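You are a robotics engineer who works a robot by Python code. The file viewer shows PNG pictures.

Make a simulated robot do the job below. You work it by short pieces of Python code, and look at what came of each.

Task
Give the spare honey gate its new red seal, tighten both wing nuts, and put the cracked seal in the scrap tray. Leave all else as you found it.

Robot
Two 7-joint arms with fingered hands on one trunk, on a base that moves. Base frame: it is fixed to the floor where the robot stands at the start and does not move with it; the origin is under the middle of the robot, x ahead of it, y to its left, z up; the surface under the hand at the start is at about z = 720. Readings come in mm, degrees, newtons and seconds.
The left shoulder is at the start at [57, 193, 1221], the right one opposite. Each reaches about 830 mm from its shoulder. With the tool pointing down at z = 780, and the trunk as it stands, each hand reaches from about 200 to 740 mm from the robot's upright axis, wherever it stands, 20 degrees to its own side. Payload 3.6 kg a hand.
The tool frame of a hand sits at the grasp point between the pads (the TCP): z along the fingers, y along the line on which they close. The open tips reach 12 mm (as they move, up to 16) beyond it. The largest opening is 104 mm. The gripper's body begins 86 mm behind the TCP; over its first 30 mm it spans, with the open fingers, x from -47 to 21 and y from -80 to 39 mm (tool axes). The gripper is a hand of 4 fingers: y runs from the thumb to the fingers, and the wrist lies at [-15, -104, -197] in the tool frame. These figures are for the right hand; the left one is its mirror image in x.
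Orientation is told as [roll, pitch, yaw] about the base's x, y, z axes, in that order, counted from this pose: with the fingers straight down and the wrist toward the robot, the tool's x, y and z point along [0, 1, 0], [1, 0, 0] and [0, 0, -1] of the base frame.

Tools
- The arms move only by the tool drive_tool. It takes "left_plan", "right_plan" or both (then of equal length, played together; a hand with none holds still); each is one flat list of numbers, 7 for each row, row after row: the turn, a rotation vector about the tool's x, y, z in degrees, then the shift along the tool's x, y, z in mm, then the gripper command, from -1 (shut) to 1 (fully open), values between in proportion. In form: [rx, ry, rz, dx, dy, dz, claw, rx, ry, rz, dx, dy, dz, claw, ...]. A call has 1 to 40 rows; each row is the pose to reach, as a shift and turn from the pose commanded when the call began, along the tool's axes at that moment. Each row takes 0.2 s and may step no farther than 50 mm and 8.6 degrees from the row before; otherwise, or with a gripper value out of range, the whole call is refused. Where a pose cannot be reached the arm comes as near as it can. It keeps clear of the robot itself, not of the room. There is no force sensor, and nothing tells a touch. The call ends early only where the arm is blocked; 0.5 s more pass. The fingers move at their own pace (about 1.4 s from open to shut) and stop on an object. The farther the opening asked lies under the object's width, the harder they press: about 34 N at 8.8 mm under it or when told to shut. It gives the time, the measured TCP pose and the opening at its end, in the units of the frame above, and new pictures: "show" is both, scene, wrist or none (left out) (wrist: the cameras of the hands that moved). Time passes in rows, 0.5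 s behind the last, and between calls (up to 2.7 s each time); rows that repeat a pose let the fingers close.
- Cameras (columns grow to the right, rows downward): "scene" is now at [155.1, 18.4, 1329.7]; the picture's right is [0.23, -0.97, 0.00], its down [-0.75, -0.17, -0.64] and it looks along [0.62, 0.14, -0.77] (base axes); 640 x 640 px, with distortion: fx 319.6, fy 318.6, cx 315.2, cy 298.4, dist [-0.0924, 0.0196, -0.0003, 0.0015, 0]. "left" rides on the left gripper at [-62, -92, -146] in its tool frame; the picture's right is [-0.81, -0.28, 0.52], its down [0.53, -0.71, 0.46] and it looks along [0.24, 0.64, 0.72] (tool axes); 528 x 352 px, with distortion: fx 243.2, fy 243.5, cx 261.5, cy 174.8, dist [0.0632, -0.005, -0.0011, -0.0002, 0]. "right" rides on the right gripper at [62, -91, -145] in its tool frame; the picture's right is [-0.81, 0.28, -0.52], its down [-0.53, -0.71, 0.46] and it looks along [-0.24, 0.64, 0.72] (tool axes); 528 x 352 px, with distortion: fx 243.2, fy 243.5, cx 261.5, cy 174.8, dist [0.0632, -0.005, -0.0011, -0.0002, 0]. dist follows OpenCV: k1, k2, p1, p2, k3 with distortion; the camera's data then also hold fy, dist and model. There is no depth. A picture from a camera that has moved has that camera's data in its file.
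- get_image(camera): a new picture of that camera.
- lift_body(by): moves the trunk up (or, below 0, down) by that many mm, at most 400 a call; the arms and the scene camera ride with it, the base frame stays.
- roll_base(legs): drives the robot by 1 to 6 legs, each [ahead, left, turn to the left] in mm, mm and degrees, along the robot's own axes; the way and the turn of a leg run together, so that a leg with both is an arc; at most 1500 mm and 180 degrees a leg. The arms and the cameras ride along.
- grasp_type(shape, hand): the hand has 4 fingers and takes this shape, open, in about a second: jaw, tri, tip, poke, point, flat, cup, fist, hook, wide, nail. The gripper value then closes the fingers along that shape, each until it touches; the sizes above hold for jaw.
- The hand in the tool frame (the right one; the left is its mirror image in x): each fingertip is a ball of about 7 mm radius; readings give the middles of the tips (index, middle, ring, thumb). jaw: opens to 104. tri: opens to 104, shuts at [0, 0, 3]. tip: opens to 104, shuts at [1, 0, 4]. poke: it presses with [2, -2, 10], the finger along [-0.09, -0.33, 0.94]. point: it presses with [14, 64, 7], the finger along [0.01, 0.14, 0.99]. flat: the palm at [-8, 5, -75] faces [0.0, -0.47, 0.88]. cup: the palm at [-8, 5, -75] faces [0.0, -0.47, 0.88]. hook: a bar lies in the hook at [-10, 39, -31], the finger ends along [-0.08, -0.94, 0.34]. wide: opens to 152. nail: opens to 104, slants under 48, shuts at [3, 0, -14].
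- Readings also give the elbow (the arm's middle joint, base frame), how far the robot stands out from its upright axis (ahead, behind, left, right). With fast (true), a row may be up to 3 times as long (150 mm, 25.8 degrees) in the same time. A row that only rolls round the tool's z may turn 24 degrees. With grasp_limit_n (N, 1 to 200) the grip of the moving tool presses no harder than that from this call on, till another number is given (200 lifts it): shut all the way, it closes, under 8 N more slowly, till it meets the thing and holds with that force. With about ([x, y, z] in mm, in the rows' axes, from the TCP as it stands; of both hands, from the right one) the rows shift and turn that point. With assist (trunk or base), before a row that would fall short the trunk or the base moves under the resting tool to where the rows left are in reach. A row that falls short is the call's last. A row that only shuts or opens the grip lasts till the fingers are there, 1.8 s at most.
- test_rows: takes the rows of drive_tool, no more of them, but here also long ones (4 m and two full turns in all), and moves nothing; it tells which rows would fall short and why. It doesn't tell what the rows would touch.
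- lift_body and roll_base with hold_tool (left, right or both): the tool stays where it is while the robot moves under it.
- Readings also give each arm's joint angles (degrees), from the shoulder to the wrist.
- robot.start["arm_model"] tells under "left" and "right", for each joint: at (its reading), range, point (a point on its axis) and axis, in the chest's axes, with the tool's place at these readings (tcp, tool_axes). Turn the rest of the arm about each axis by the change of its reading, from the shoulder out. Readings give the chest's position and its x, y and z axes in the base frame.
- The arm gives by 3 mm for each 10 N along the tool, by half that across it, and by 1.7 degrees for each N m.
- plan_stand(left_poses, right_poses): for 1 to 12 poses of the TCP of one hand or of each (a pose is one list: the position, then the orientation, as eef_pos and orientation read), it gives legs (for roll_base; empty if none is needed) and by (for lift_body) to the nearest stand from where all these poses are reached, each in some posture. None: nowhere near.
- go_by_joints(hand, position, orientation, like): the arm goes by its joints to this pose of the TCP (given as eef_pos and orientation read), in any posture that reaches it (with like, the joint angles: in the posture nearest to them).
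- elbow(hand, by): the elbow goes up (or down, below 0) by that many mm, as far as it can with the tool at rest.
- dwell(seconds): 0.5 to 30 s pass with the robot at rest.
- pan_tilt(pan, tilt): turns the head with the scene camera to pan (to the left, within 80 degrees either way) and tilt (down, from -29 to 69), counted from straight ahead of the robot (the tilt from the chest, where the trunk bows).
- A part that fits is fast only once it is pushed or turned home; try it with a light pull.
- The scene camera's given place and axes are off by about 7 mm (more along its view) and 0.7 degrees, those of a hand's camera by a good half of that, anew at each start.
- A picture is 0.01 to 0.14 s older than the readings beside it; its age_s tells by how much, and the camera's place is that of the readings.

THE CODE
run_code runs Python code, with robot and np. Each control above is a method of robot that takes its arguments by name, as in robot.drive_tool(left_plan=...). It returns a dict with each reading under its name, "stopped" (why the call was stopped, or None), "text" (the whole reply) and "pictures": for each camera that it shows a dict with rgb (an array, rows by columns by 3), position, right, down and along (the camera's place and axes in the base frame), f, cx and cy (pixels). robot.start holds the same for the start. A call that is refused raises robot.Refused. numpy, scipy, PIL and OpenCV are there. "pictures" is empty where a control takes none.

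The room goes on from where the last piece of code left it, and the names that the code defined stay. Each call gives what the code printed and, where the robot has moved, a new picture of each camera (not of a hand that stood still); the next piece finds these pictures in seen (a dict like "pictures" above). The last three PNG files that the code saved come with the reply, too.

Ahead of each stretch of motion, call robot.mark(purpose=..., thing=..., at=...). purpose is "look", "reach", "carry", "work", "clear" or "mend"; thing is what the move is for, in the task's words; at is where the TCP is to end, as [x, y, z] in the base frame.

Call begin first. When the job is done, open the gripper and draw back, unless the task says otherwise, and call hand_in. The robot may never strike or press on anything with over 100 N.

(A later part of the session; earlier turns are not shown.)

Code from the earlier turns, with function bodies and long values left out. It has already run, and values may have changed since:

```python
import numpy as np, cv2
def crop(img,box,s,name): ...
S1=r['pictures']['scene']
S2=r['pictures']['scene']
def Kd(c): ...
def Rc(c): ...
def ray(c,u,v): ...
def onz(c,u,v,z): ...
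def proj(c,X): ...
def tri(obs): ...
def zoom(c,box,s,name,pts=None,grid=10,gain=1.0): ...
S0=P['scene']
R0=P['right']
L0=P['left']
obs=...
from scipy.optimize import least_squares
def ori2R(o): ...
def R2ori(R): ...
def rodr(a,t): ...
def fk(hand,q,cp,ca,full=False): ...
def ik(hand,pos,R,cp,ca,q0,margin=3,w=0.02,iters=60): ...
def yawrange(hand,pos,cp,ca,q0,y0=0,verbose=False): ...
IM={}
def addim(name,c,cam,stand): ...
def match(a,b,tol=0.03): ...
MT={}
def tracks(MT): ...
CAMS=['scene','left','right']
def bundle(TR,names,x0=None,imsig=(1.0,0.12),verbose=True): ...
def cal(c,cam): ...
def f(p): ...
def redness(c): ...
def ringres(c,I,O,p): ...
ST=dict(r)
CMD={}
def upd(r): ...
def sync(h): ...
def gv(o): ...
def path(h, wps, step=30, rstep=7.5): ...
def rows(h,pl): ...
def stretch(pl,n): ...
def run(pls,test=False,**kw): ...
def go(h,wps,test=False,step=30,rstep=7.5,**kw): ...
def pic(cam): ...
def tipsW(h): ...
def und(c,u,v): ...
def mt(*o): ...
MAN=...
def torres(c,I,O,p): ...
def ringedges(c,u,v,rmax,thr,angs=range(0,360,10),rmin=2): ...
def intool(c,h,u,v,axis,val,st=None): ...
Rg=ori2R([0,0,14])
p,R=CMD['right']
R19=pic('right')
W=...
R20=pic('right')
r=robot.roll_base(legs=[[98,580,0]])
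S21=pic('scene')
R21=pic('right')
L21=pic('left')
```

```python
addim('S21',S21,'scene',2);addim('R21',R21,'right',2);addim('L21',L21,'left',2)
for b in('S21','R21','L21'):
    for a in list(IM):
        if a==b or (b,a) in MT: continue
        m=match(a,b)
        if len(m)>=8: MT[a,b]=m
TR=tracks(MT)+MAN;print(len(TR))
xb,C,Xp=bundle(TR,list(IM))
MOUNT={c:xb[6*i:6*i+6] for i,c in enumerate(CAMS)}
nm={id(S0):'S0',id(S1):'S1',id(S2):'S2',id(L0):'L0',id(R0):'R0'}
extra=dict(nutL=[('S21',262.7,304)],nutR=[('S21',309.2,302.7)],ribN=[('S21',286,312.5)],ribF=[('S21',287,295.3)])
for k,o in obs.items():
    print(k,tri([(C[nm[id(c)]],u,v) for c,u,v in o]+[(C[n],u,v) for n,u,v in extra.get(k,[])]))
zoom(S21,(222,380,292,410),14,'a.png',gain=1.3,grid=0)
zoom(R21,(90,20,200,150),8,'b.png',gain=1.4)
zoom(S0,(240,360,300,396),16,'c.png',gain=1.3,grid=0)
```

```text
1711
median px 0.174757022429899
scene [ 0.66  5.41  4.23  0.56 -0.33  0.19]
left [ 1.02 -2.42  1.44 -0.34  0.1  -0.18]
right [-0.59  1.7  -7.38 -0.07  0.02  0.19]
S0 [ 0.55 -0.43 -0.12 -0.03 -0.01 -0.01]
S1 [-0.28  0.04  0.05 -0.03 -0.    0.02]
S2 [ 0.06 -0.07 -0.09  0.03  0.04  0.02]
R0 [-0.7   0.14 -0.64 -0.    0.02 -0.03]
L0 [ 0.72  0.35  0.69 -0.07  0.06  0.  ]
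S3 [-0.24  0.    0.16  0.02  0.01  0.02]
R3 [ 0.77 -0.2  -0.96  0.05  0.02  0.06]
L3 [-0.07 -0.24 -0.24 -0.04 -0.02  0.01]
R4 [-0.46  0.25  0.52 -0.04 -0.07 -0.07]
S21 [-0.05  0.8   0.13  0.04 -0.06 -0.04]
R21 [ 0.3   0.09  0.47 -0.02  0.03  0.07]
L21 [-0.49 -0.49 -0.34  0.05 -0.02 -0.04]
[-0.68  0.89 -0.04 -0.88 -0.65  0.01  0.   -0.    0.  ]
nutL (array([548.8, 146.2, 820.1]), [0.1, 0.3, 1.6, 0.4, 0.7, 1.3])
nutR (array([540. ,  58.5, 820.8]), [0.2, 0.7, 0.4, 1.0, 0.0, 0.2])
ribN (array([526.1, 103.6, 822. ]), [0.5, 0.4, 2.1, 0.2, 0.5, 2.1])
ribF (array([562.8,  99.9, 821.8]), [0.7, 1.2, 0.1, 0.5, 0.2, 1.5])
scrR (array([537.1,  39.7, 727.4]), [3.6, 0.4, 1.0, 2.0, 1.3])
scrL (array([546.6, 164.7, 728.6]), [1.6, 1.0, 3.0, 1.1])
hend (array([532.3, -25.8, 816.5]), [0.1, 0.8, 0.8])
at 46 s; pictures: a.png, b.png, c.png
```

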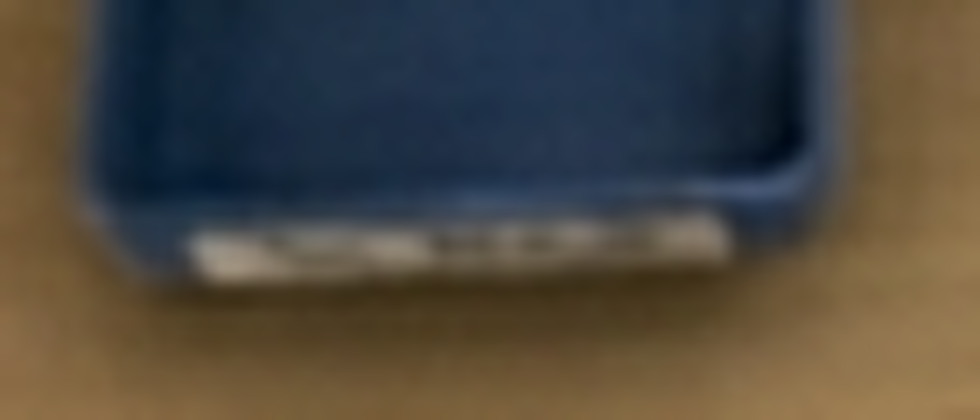

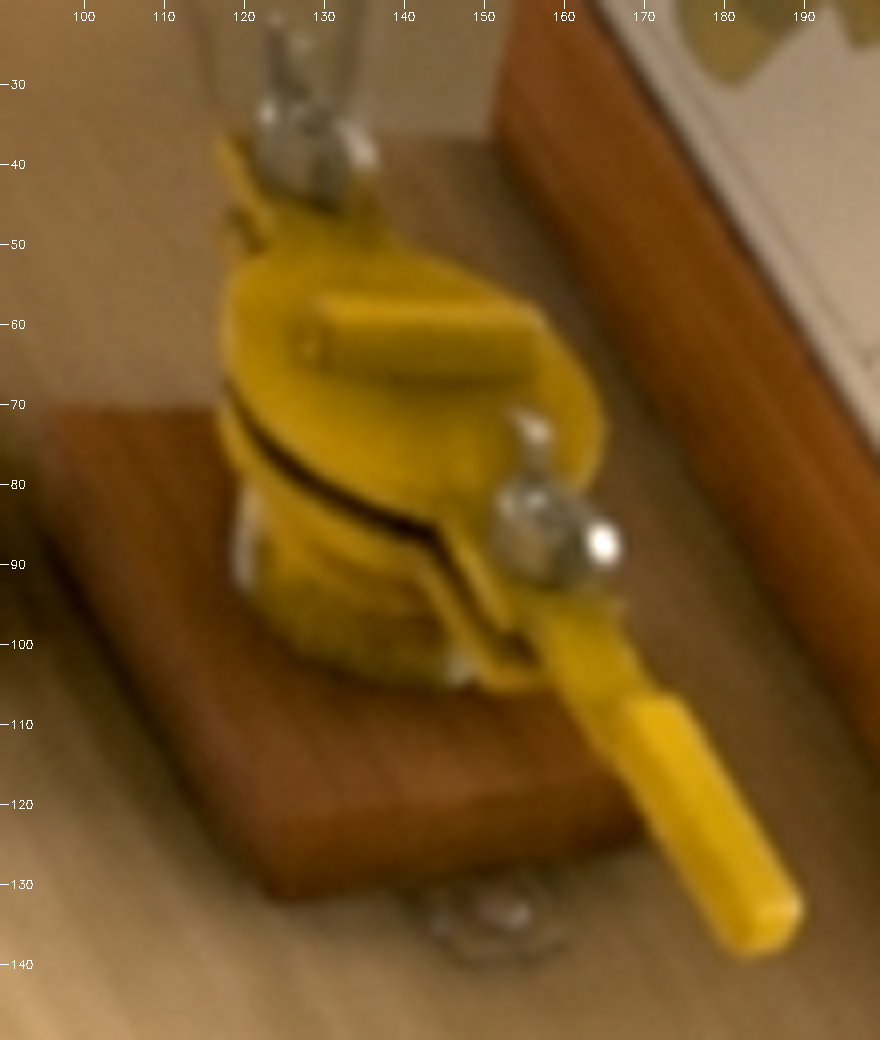

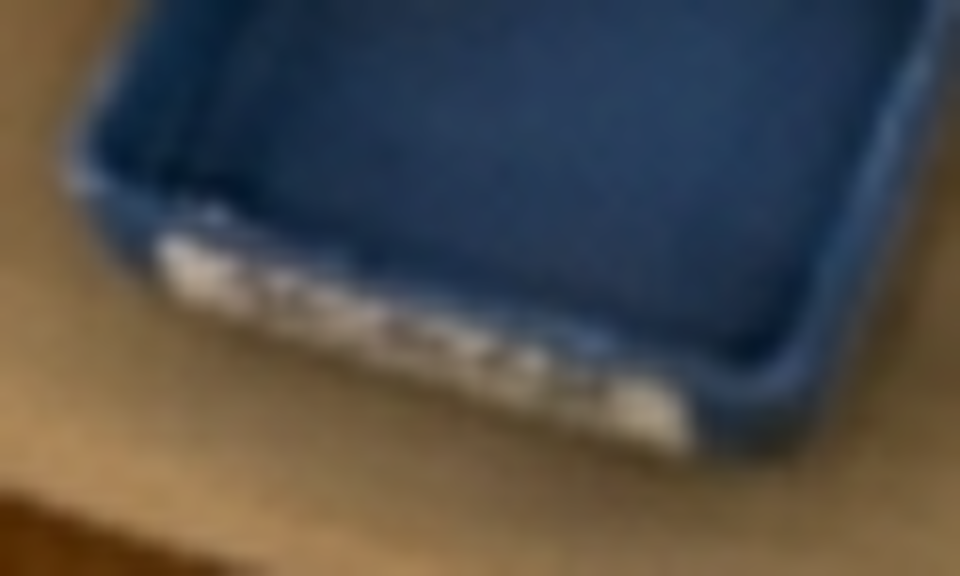

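```python
robot.mark(purpose="reach",thing="left wing nut",at=[549,146,822])
r=robot.grasp_type(shape='tri',hand='left');upd(r);print(r['left_fingertips'])
YG=-5.7
W=[([540,215,895],[0,0,-4],gv(55),40),([548.8,146.2,866],[0,0,YG],gv(40),25)]
go('left',W,test=True)
r=go('left',W)
print(r['left_fingertips'],r['time_s'],r['left_elbow'],r['right_opening'])
L22=pic('left');l22=cal(L22,'left')
zoom(L22,(200,150,420,290),5,'a.png',gain=1.2,pts=proj(l22,tipsW('left')))
```

```text
[[-8.0, 57.8, 3.8], [8.5, 58.8, 3.6], [25.0, -7.1, -51.1], [0.5, -59.2, 1.7]]
every row is in reach
left fingertips at the last pose, as now bent (base frame): [[606.0, 132.0, 863.0], [609.0, 149.0, 862.0], [545.0, 171.0, 917.0], [491.0, 152.0, 864.0]]
left [549.4, 146.5, 866.1] [0.1, 0.1, -5.6] open 37.7 err [0.6 0.3 0.1] q [46.0, 11.5, -34.7, 108.6, 3.8, -88.8, 31.8]
[[-9.4, 23.5, 4.2], [8.7, 24.4, 2.8], [25.6, -6.9, -57.1], [-0.9, -23.6, 2.1]] 49.2 [245.3, 344.7, 944.6] 1.8
at 49 s; pictures: scene, left, a.png
```

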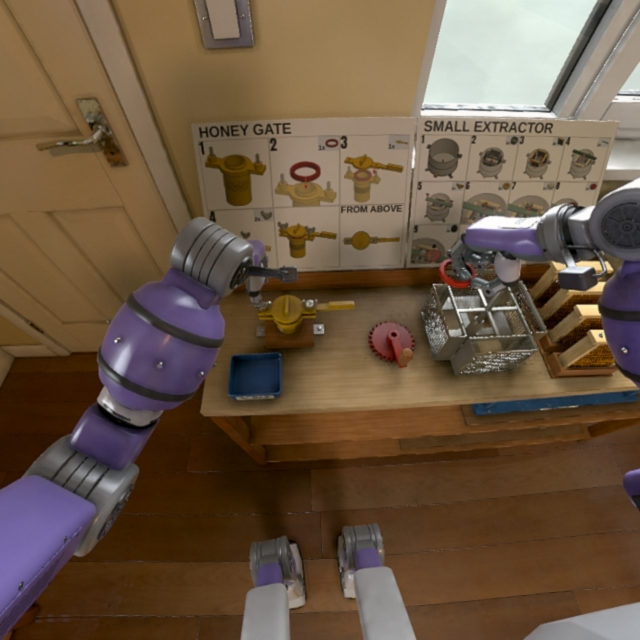

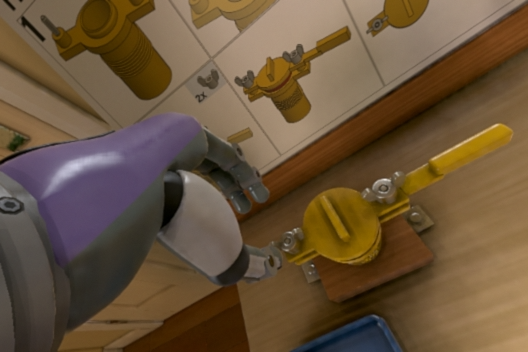

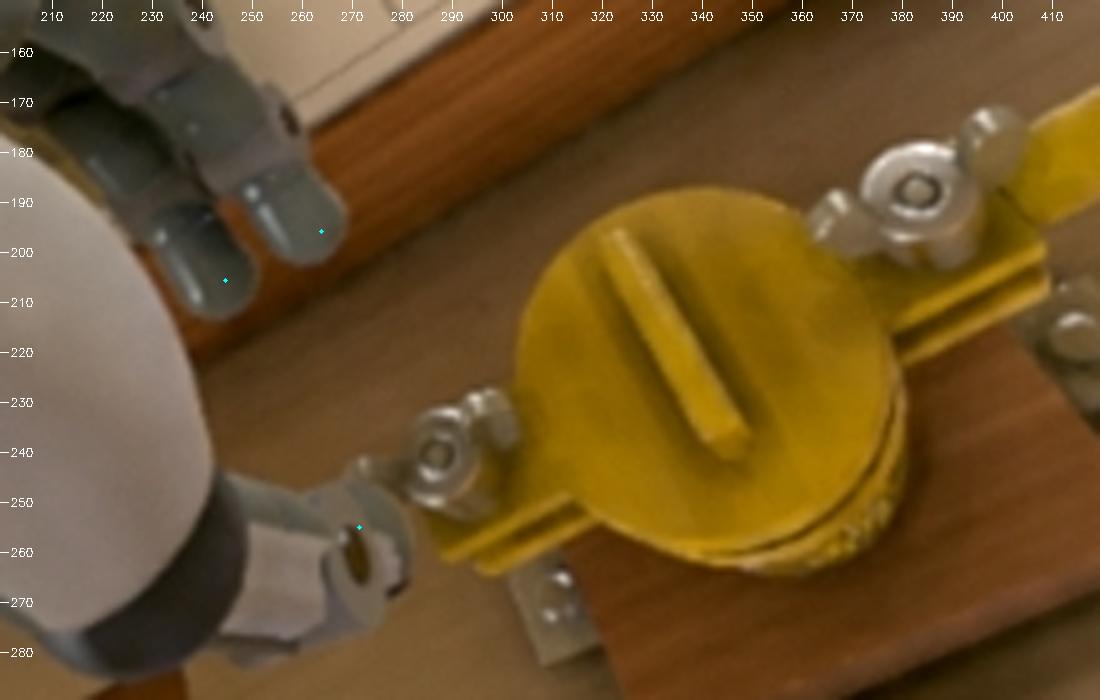

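```python
addim('L22',L22,'left',2)
for a in list(IM):
    if a=='L22':continue
    m=match(a,'L22')
    if len(m)>=8: MT[a,'L22']=m
MAN+= [mt(('L0',420.5,122),('R0',10.5,105.5),('S1',35.5,487),('S2',580.7,466.7),('S21',262.7,304),('L22',287,240.3)),
       mt(('L0',525.5,69.5),('R0',86,153.5),('S0',341,311.7),('S1',92.5,454),('S2',627,530),('S21',309.2,302.7),('L22',383,187.3),('R21',156.5,81.7))]
TR=tracks(MT)+MAN;print(len(TR))
xb,C,Xp=bundle(TR,list(IM));print(Xp[-2:].round(1))
MOUNT={c:xb[6*i:6*i+6] for i,c in enumerate(CAMS)}
zoom(L22,(350,160,420,230),14,'a.png',gain=1.4)
zoom(L22,(262,215,332,275),14,'b.png',gain=1.5)
zoom(L22,(20,0,360,130),3.4,'c.png',gain=1.4,grid=0)
```

```text
1761
median px 0.17937686948692616
scene [ 0.69  5.41  4.12  0.57 -0.33  0.19]
left [ 0.9  -2.22  1.35 -0.36  0.12 -0.18]
right [-0.54  1.69 -7.4  -0.06  0.03  0.18]
S0 [ 0.54 -0.36 -0.12 -0.03 -0.01 -0.02]
S1 [-0.27  0.01  0.05 -0.03 -0.    0.03]
S2 [ 0.01 -0.04 -0.13  0.02  0.04  0.02]
R0 [-0.77  0.14 -0.66  0.01  0.02 -0.03]
L0 [ 0.64  0.2   0.73 -0.05  0.06  0.01]
S3 [-0.26  0.03  0.11  0.02  0.01  0.02]
R3 [ 0.76 -0.21 -1.03  0.05  0.02  0.05]
L3 [-0.07 -0.39 -0.24 -0.02 -0.03 -0.  ]
R4 [-0.46  0.24  0.53 -0.04 -0.07 -0.07]
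S21 [ 0.01  0.7   0.21  0.04 -0.06 -0.03]
R21 [ 0.38  0.1   0.55 -0.03  0.04  0.07]
L21 [-0.61 -0.67 -0.4   0.06 -0.03 -0.06]
L22 [ 0.19  0.51  0.02 -0.04  0.02  0.02]
[-0.52  0.84 -0.05 -0.63 -0.79  0.    0.   -0.    0.  ]
[[548.8 146.4 820.5]
 [539.4  58.7 822. ]]
at 49 s; pictures: a.png, b.png, c.png
```

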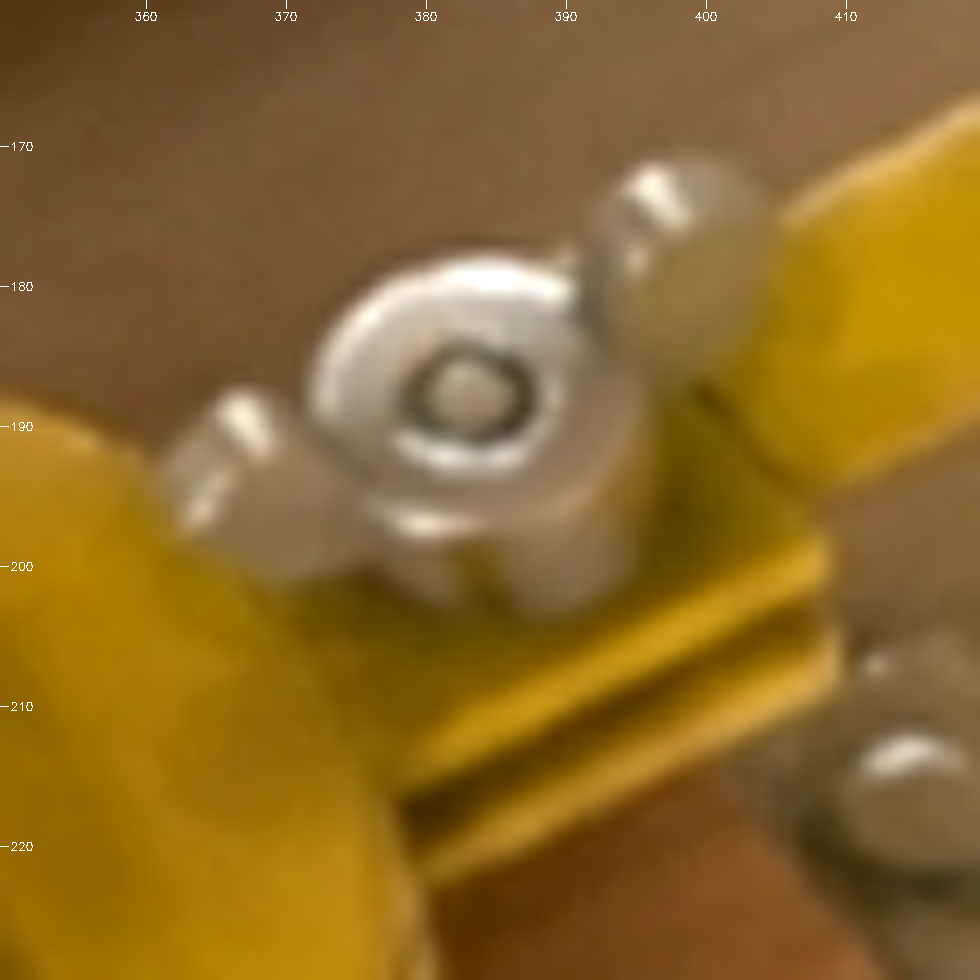

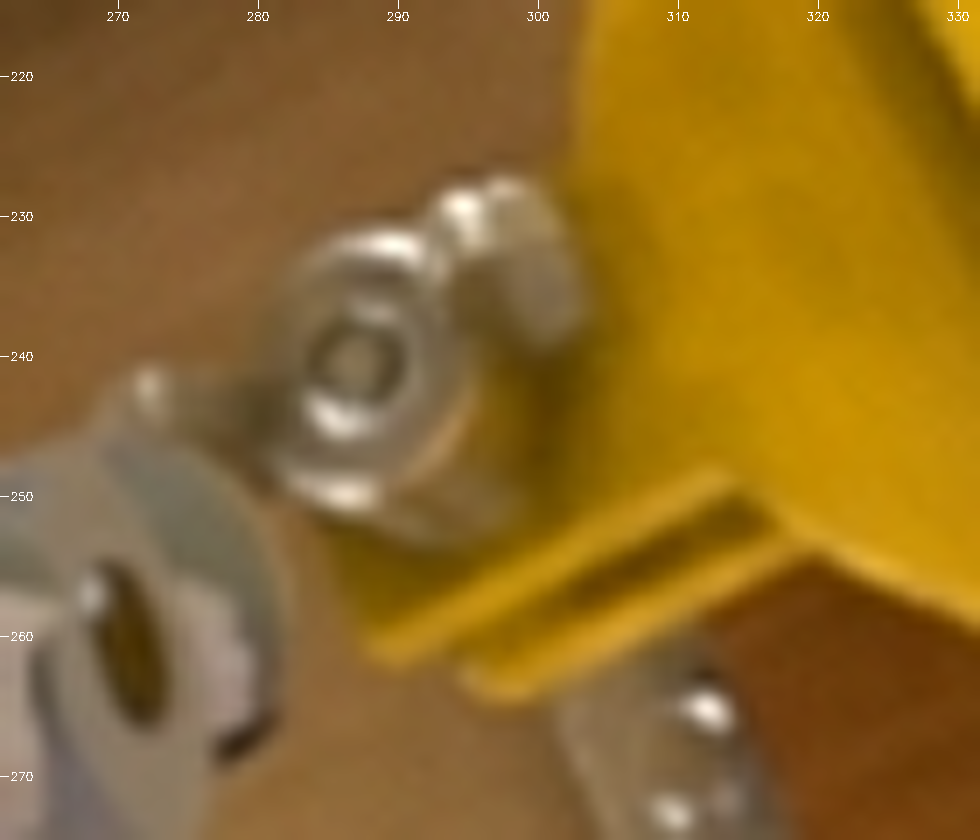

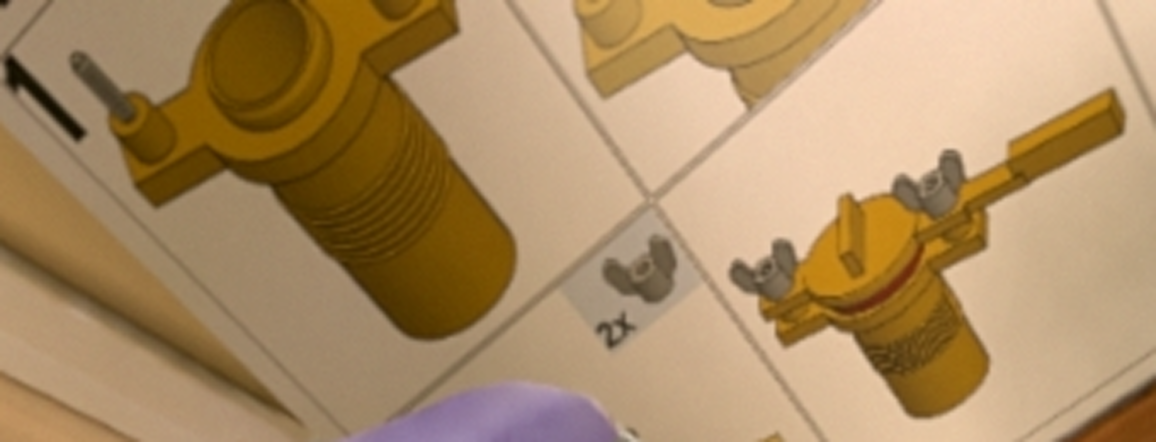

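```python
l22=C['L22'];l0=C['L0'];r0=C['R0'];r21=C['R21']
print('corner R',tri([(l22,377.5,213.5),(l0,511,95),(r0,68,158.5),(r21,144.5,84)]))
print('corner L',tri([(l22,312.5,247.7),(l0,443,127.5),(r0,14.5,126)]))
def circfit(views,x0,fixz=None):
    def f(p):
        z=p[3] if fixz is None else fixz
        return [np.linalg.norm(onz(c,*q,z)[:2]-p[:2])-p[2] for c,pp in views for q in pp]
    s=least_squares(f,x0[:3] if fixz is not None else x0,loss='soft_l1');return s.x.round(1),np.std(s.fun).round(2)
print('disc',circfit([(l22,[(303,222),(307,207),(322,192),(340,186.7),(357,190.5),(378.5,226),(374,240),(362,252),(345,257.5),(327,255)]),
 (l0,[(431.5,105),(440,93),(460,84),(480,81.3),(511,105),(500,119),(480,128.5),(460,130.5)]),
 (r0,[(45,115.7),(60,118),(75,125.5),(83,138),(13,135),(20,147),(35,156.5),(52,160)])],[544,102,32,810]))
print('nutR top',circfit([(l22,[(371.7,188),(375,181.5),(383,177.5),(390,178.5),(394,188),(391,194),(383,197.5),(376,195.5)])],[539,58,9],821.5))
print('nutL top',circfit([(l22,[(280,240),(283,233),(289,230.8),(295.3,241),(293,247.5),(287,251),(282,248.5)])],[549,146,9],821))
for z in(809,811,813): print('nutR foot',z,circfit([(l22,[(377.5,199.5),(382,203),(389,203.5),(394.3,200),(396,193)])],[539,58,8],z),'nutL foot',circfit([(l22,[(289,252.3),(294,253.5),(298.5,251),(301,243)])],[549,146,8],z))
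# wing outline in the vertical plane along the gate's axis
ax=np.array([-np.sin(np.radians(YG)),np.cos(np.radians(YG)),0]);nr=np.array([np.cos(np.radians(YG)),np.sin(np.radians(YG)),0])
NL=np.array([548.8,146.4,821.]);NR=np.array([539.7,58.6,821.])
def onplane(c,u,v,p0,n):
    o,w=ray(c,u,v);return o+w*((p0-o)@n)/(w@n)
for q in[(395,171.5),(400,170.7),(405,175),(404,183),(398,188),(392,177),(366.5,187.5),(361,194),(363,198),(369,201.5)]:
    X=onplane(l22,*q,NR,nr);print(q,round((X-NR)@ax,1),X[2].round(1))
cp=np.array(ST['chest position']);ca=np.array(ST['chest axes'])
for N in(NL,NR): print(yawrange('left',N+[0,0,2],cp,ca,ST['left_joint angles'],y0=-5,verbose=False),yawrange('right',N+[0,0,2],cp,ca,ST['right_joint angles'],y0=-5))
print('board',np.round([onplane(C['S21'],u,v,np.array([0,0,z]),np.array([0,0,1.])) for u,v,z in[(280,288,720)]]))
m=(Xp[:,1]>-50)&(Xp[:,1]<250)&(Xp[:,0]>630)&(Xp[:,0]<760)&(Xp[:,2]>770)
A=np.c_[np.ones(m.sum()),Xp[m,1],Xp[m,2]-800];co=least_squares(lambda p:A@p-Xp[m,0],[650,.1,.2],loss='cauchy').x;print('board x=',co,Xp[m,2].max())
```

```text
corner R (array([531.5,  72.9, 805.3]), [0.2, 1.1, 0.8, 0.8])
corner L (array([535.4, 132.5, 809.2]), [0.2, 0.6, 0.7])
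disc (array([544.1, 101.7,  31. , 808.6]), np.float64(0.73))
nutR top (array([539.9,  58.6,   8. ]), np.float64(0.43))
nutL top (array([548. , 146.1,   8.1]), np.float64(0.49))
nutR foot 809 (array([538.5,  59.2,   7.1]), np.float64(0.11)) nutL foot (array([547.4, 146.5,   7.6]), np.float64(0.02))
nutR foot 811 (array([537.7,  59.6,   7. ]), np.float64(0.11)) nutL foot (array([546.4, 145.9,   7.5]), np.float64(0.02))
nutR foot 813 (array([536.8,  59.9,   6.9]), np.float64(0.11)) nutL foot (array([545.5, 145.4,   7.4]), np.float64(0.02))
(395, 171.5) -11.1 835.1
(400, 170.7) -14.4 832.5
(405, 175) -17.1 822.5
(404, 183) -15.1 810.9
(398, 188) -10.0 807.8
(392, 177) -8.2 829.8
(366.5, 187.5) 10.7 834.6
(361, 194) 16.3 829.6
(363, 198) 16.5 821.9
(369, 201.5) 13.8 810.9
[-170, 80] [-65, 140]
[-150, 65] [-75, 200]
board [[662. 114. 720.]]
board x= [6.56651108e+02 9.98294831e-02 5.77786755e-01] 1017.4396759612481
at 49 s; pictures: none, as the robot has not moved
```

```python
NL=np.array([548.4,146.3,821.]);NR=np.array([539.7,58.6,821.])
def nutpose(N,yaw,z,off=(0,1.5)):
    R=ori2R([0,0,yaw]);p=np.array([N[0],N[1],z])-R@np.array([off[0],off[1],0]);return p,R
p,R=nutpose(NL,YG,822.3)
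r=go('left',[(p+[0,0,14],R,gv(32),15),(p,R,None,7)])
print(r['left_fingertips'],r['time_s'])
L23=pic('left');l23=cal(L23,'left')
zoom(L23,(215,175,325,275),9,'a.png',gain=1.5,pts=np.r_[proj(l23,tipsW('left')),proj(l23,NL)])
```

```text
left [548.6, 145.9, 821.6] [0.1, 0.1, -5.6] open 30.7 err [ 1.7 -0.5 -0.7] q [42.3, 12.0, -35.7, 104.2, 1.8, -81.0, 32.7]
[[-9.1, 22.5, 4.5], [8.6, 23.1, 3.6], [24.8, -7.5, -55.6], [-0.6, -23.3, 2.6]] 50.4
at 50 s; pictures: scene, left, a.png
```

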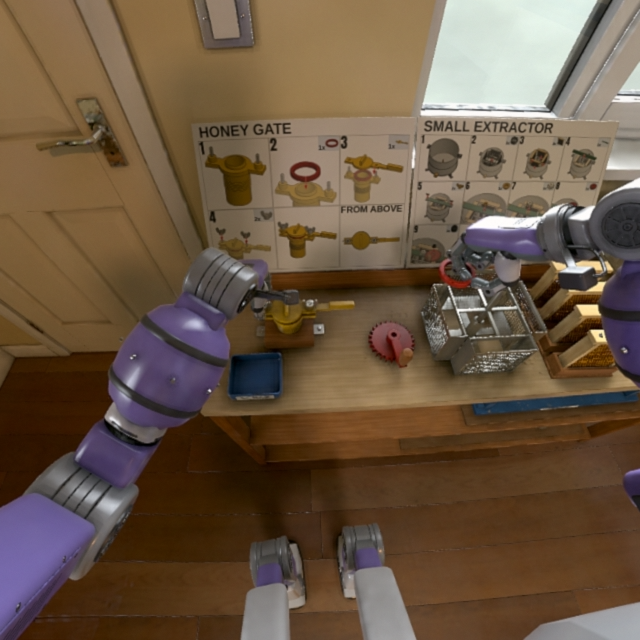

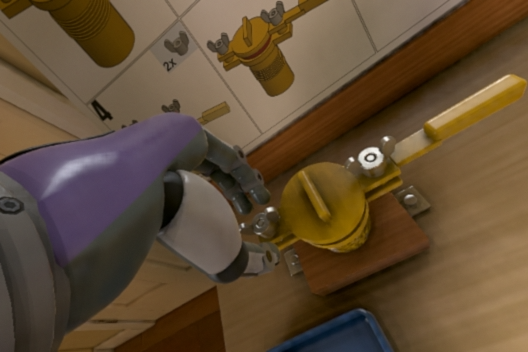

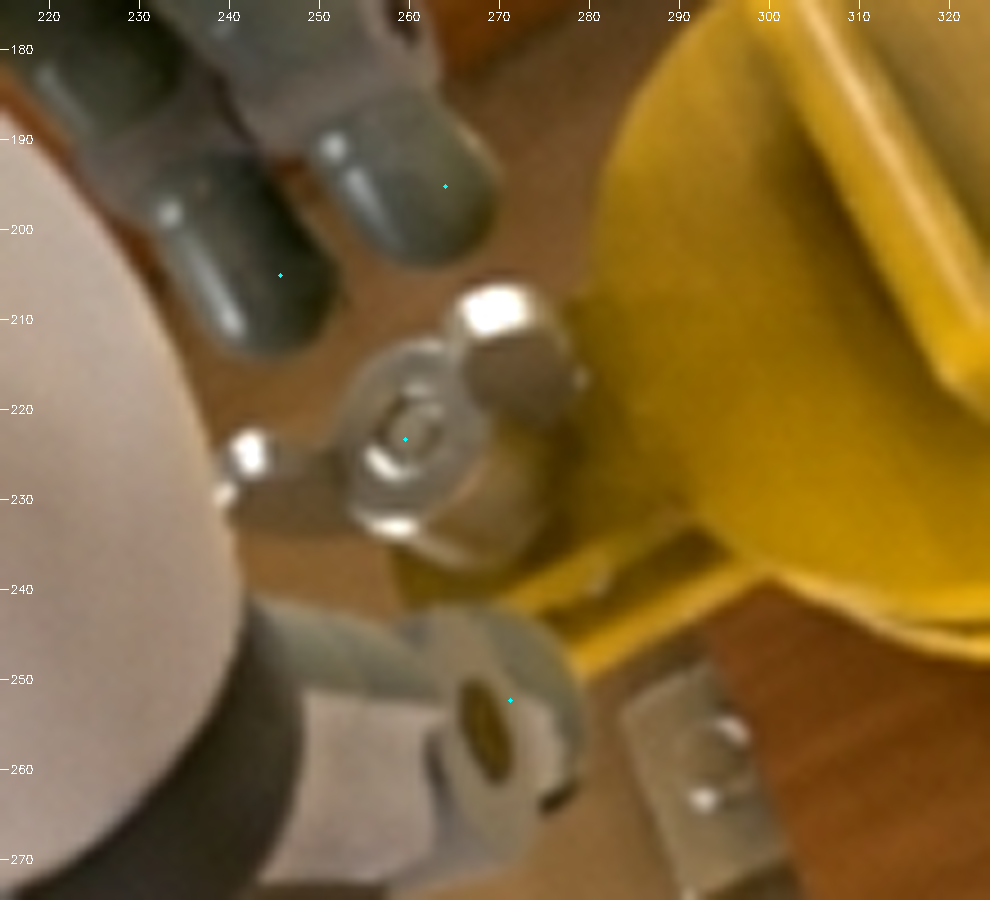

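```python
robot.mark(purpose="work",thing="left wing nut",at=[548,146,823])
p,R=CMD['left']
r=run({'left':[(p,R,-1.0)]*2},grasp_limit_n=25)
print(r['left_fingertips'],r['time_s'],r['right_opening'])
L24=pic('left');l24=cal(L24,'left')
zoom(L24,(215,175,325,275),9,'a.png',gain=1.5,pts=np.r_[proj(l24,tipsW('left')),proj(l24,NL)])
```

```text
left [548.5, 145.9, 821.7] [0.0, 0.0, -5.6] open 4.3 err [ 1.6 -0.5 -0.6] q [42.3, 12.1, -35.7, 104.3, 1.7, -80.9, 32.7]
[[-13.7, 5.0, 4.1], [13.1, 5.6, 2.0], [25.3, -7.2, -60.1], [1.0, -12.3, 3.3]] 52.1 1.8
at 52 s; pictures: scene, left, a.png
```

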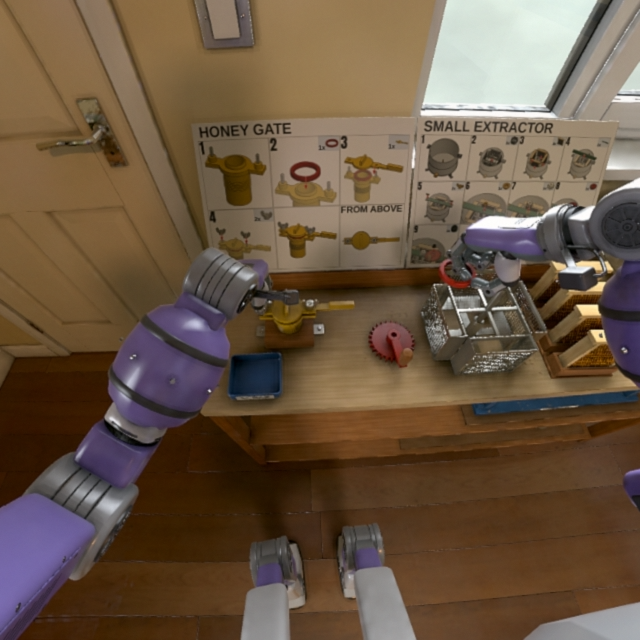

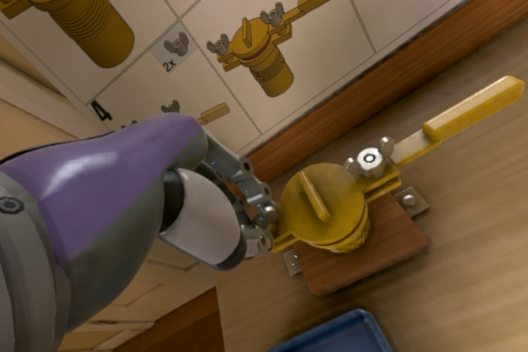

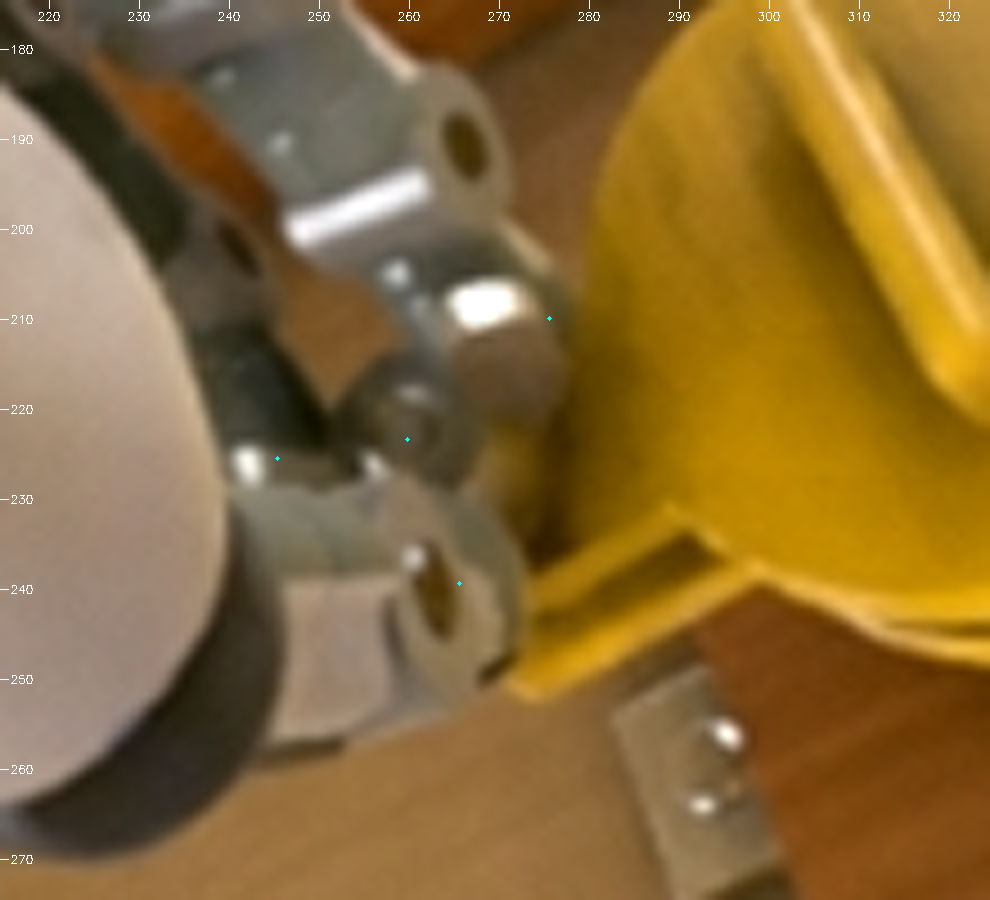

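```python
p,R=CMD['left'];CMD['left']=(p+[1.4,-0.3,-0.5],R)
def arc(N,y0,y1,z0,z1,g,dstep=8,off=(0,0)):
    n=max(1,int(np.ceil(abs(y1-y0)/dstep-1e-6)));out=[]
    for k in range(1,n+1):
        t=k/n;p,R=nutpose(N,y0+(y1-y0)*t,z0+(z1-z0)*t,off);out.append((p,R,g))
    return out
pl=arc(NL,YG,YG+70,821.8,822.3,-1)
run({'left':pl},test=True)
r=run({'left':pl})
print(r['left_fingertips'],r['time_s'],r['left_elbow'])
L25=pic('left');l25=cal(L25,'left')
zoom(L25,(215,175,325,275),9,'a.png',gain=1.5,pts=np.r_[proj(l25,tipsW('left')),proj(l25,NL)])
R25=pic('right');zoom(R25,(100,5,180,100),10,'b.png',gain=1.5)
```

```text
every row is in reach
left fingertips at the last pose, as now bent (base frame): [[562.0, 146.0, 819.0], [538.0, 156.0, 820.0], [522.0, 151.0, 881.0], [542.0, 136.0, 820.0]]
left [548.7, 149.5, 824.0] [-0.3, -0.4, 64.3] open 0.0 err [0.3 3.2 1.7] q [54.2, -3.3, -43.5, 81.3, -19.6, -114.6, 96.2]
[[-8.8, 1.4, 3.2], [7.5, 4.7, 4.1], [25.0, -3.8, -66.3], [11.3, -5.3, -0.3]] 54.4 [284.8, 258.5, 967.2]
at 54 s; pictures: scene, left, a.png, b.png
```

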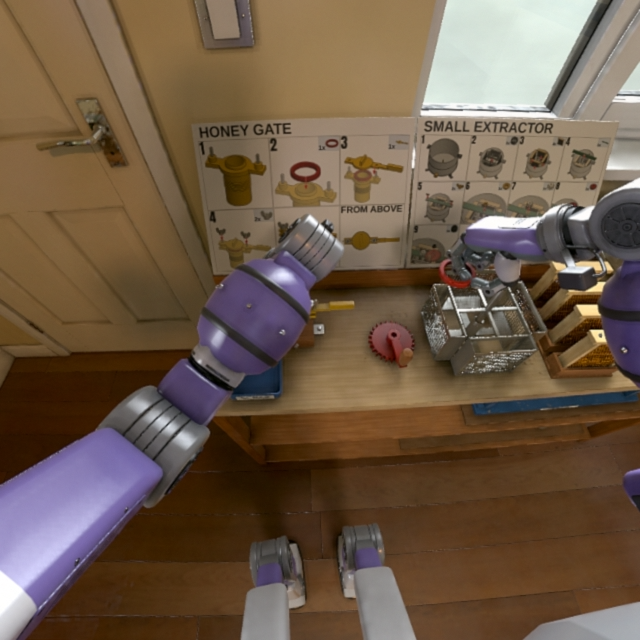

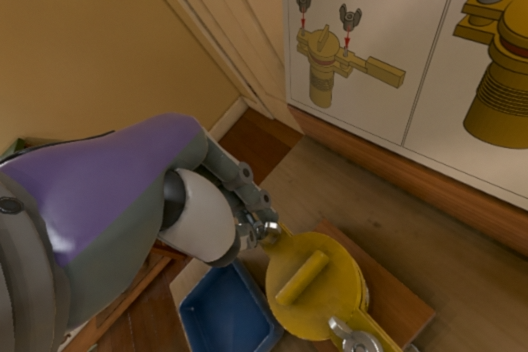

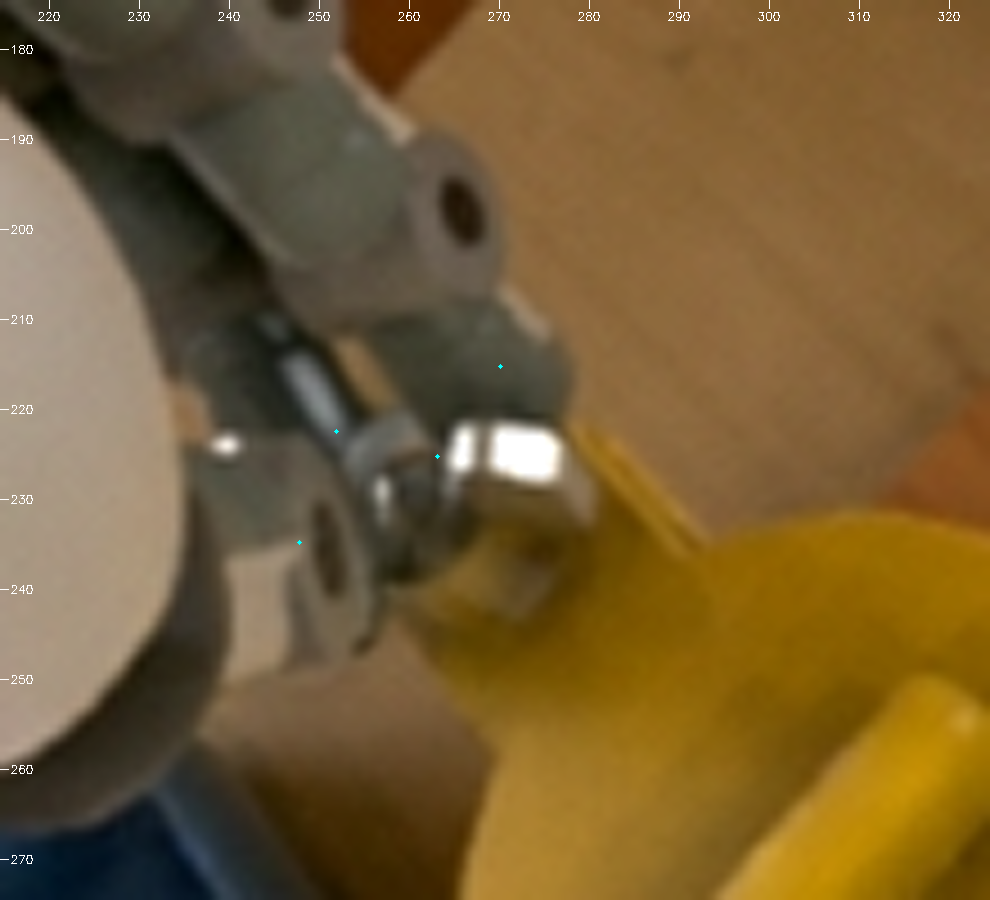

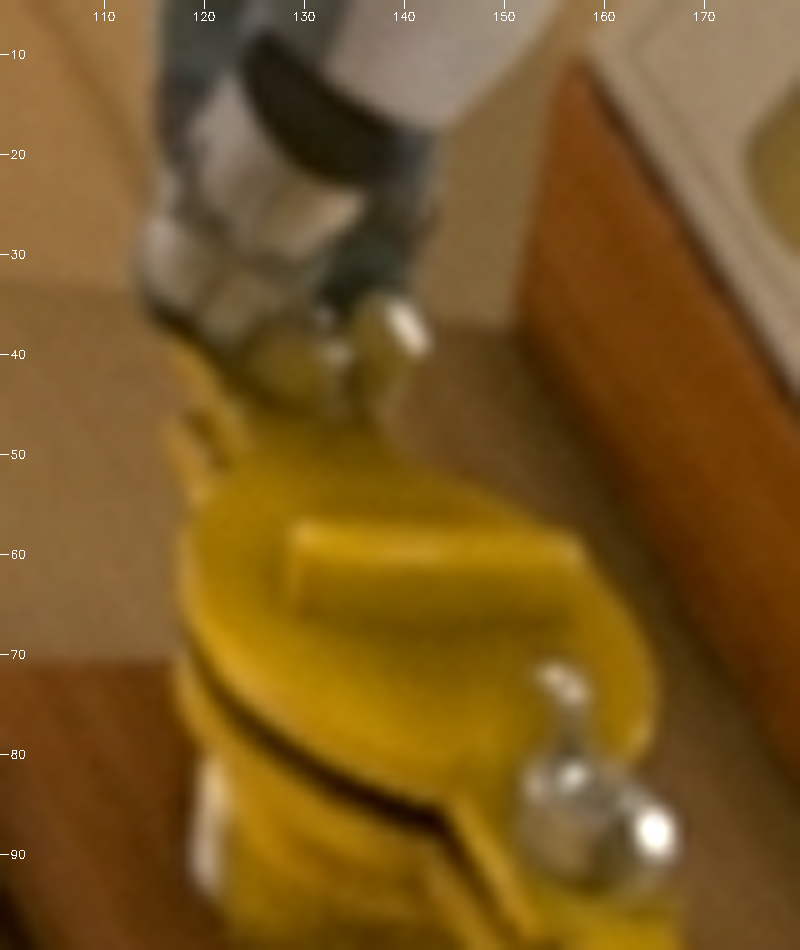

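```python
addim('L25',L25,'left',2);addim('L23',L23,'left',2)
for b in('L23','L25'):
  for a in list(IM):
    if a==b or (b,a) in MT:continue
    m=match(a,b,tol=0.04)
    if len(m)>=6: MT[a,b]=m;print(a,b,len(m))
TR=tracks(MT)+MAN;print(len(TR))
xb,C,Xp=bundle(TR,list(IM),imsig=(1.0,0.2));print(Xp[-2:].round(1))
c=C['L25']
t=np.radians(np.arange(0,360,15));disc=np.c_[544.1+31*np.cos(t),102.3+31*np.sin(t),808.6+0*t]
zoom(L25,(235,195,395,352),6,'a.png',gain=1.5,pts=np.r_[proj(c,disc),proj(c,NL),proj(c,NR)])
zoom(L25,(235,195,395,352),6,'b.png',gain=1.5,pts=np.r_[proj(l25,disc),proj(l25,NL),proj(l25,NR)])
print(fk('left',ST['left_joint angles'],ST['chest position'],ST['chest axes'])[0],ST['chest position'])
```

```text
S0 L23 30
S1 L23 22
S2 L23 10
R0 L23 28
L0 L23 47
S3 L23 10
S21 L23 45
R21 L23 28
L21 L23 6
L22 L23 247
L25 L23 17
S0 L25 7
R0 L25 10
L0 L25 21
S21 L25 9
R21 L25 8
L21 L25 15
L22 L25 7
2003
median px 0.1904960864127892
scene [ 1.06  5.74  4.21  0.53 -0.32  0.19]
left [ 1.74 -2.29 -0.02 -0.4   0.15 -0.12]
right [-0.53  2.38 -7.96 -0.08 -0.03  0.14]
S0 [ 0.52 -0.42 -0.26 -0.04 -0.02 -0.02]
S1 [-0.25  0.04  0.18 -0.    0.    0.  ]
S2 [-0.27  0.03 -0.09  0.06  0.02  0.09]
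R0 [-0.69  0.26 -0.52 -0.01  0.03 -0.  ]
L0 [ 0.55  0.16  1.05 -0.1   0.05 -0.02]
S3 [-0.26  0.01  0.03  0.02 -0.    0.01]
R3 [ 0.74  0.02 -0.8   0.06  0.03  0.08]
L3 [-0.08 -0.31  0.19 -0.05 -0.05 -0.05]
R4 [-0.38  0.13  0.15 -0.06 -0.12 -0.13]
S21 [ 0.33  0.71  0.26  0.05 -0.05 -0.04]
R21 [ 0.24 -0.03  0.51 -0.03  0.04  0.11]
L21 [-0.3  -0.36 -0.13  0.07 -0.04 -0.09]
L22 [ 0.55  0.48  0.06 -0.12 -0.07 -0.01]
L25 [ 0.16 -0.82 -0.71  0.14  0.09  0.05]
L23 [-0.61  0.48 -0.47 -0.12  0.08  0.06]
[-0.49  0.57 -0.04 -0.46 -0.36  0.01  0.   -0.    0.  ]
[[547.3 145.5 821. ]
 [537.9  58.  822.4]]
[549.00937889 148.60149317 823.2127193 ] [86.7, 102.4, 1229.8]
at 54 s; pictures: a.png, b.png
```

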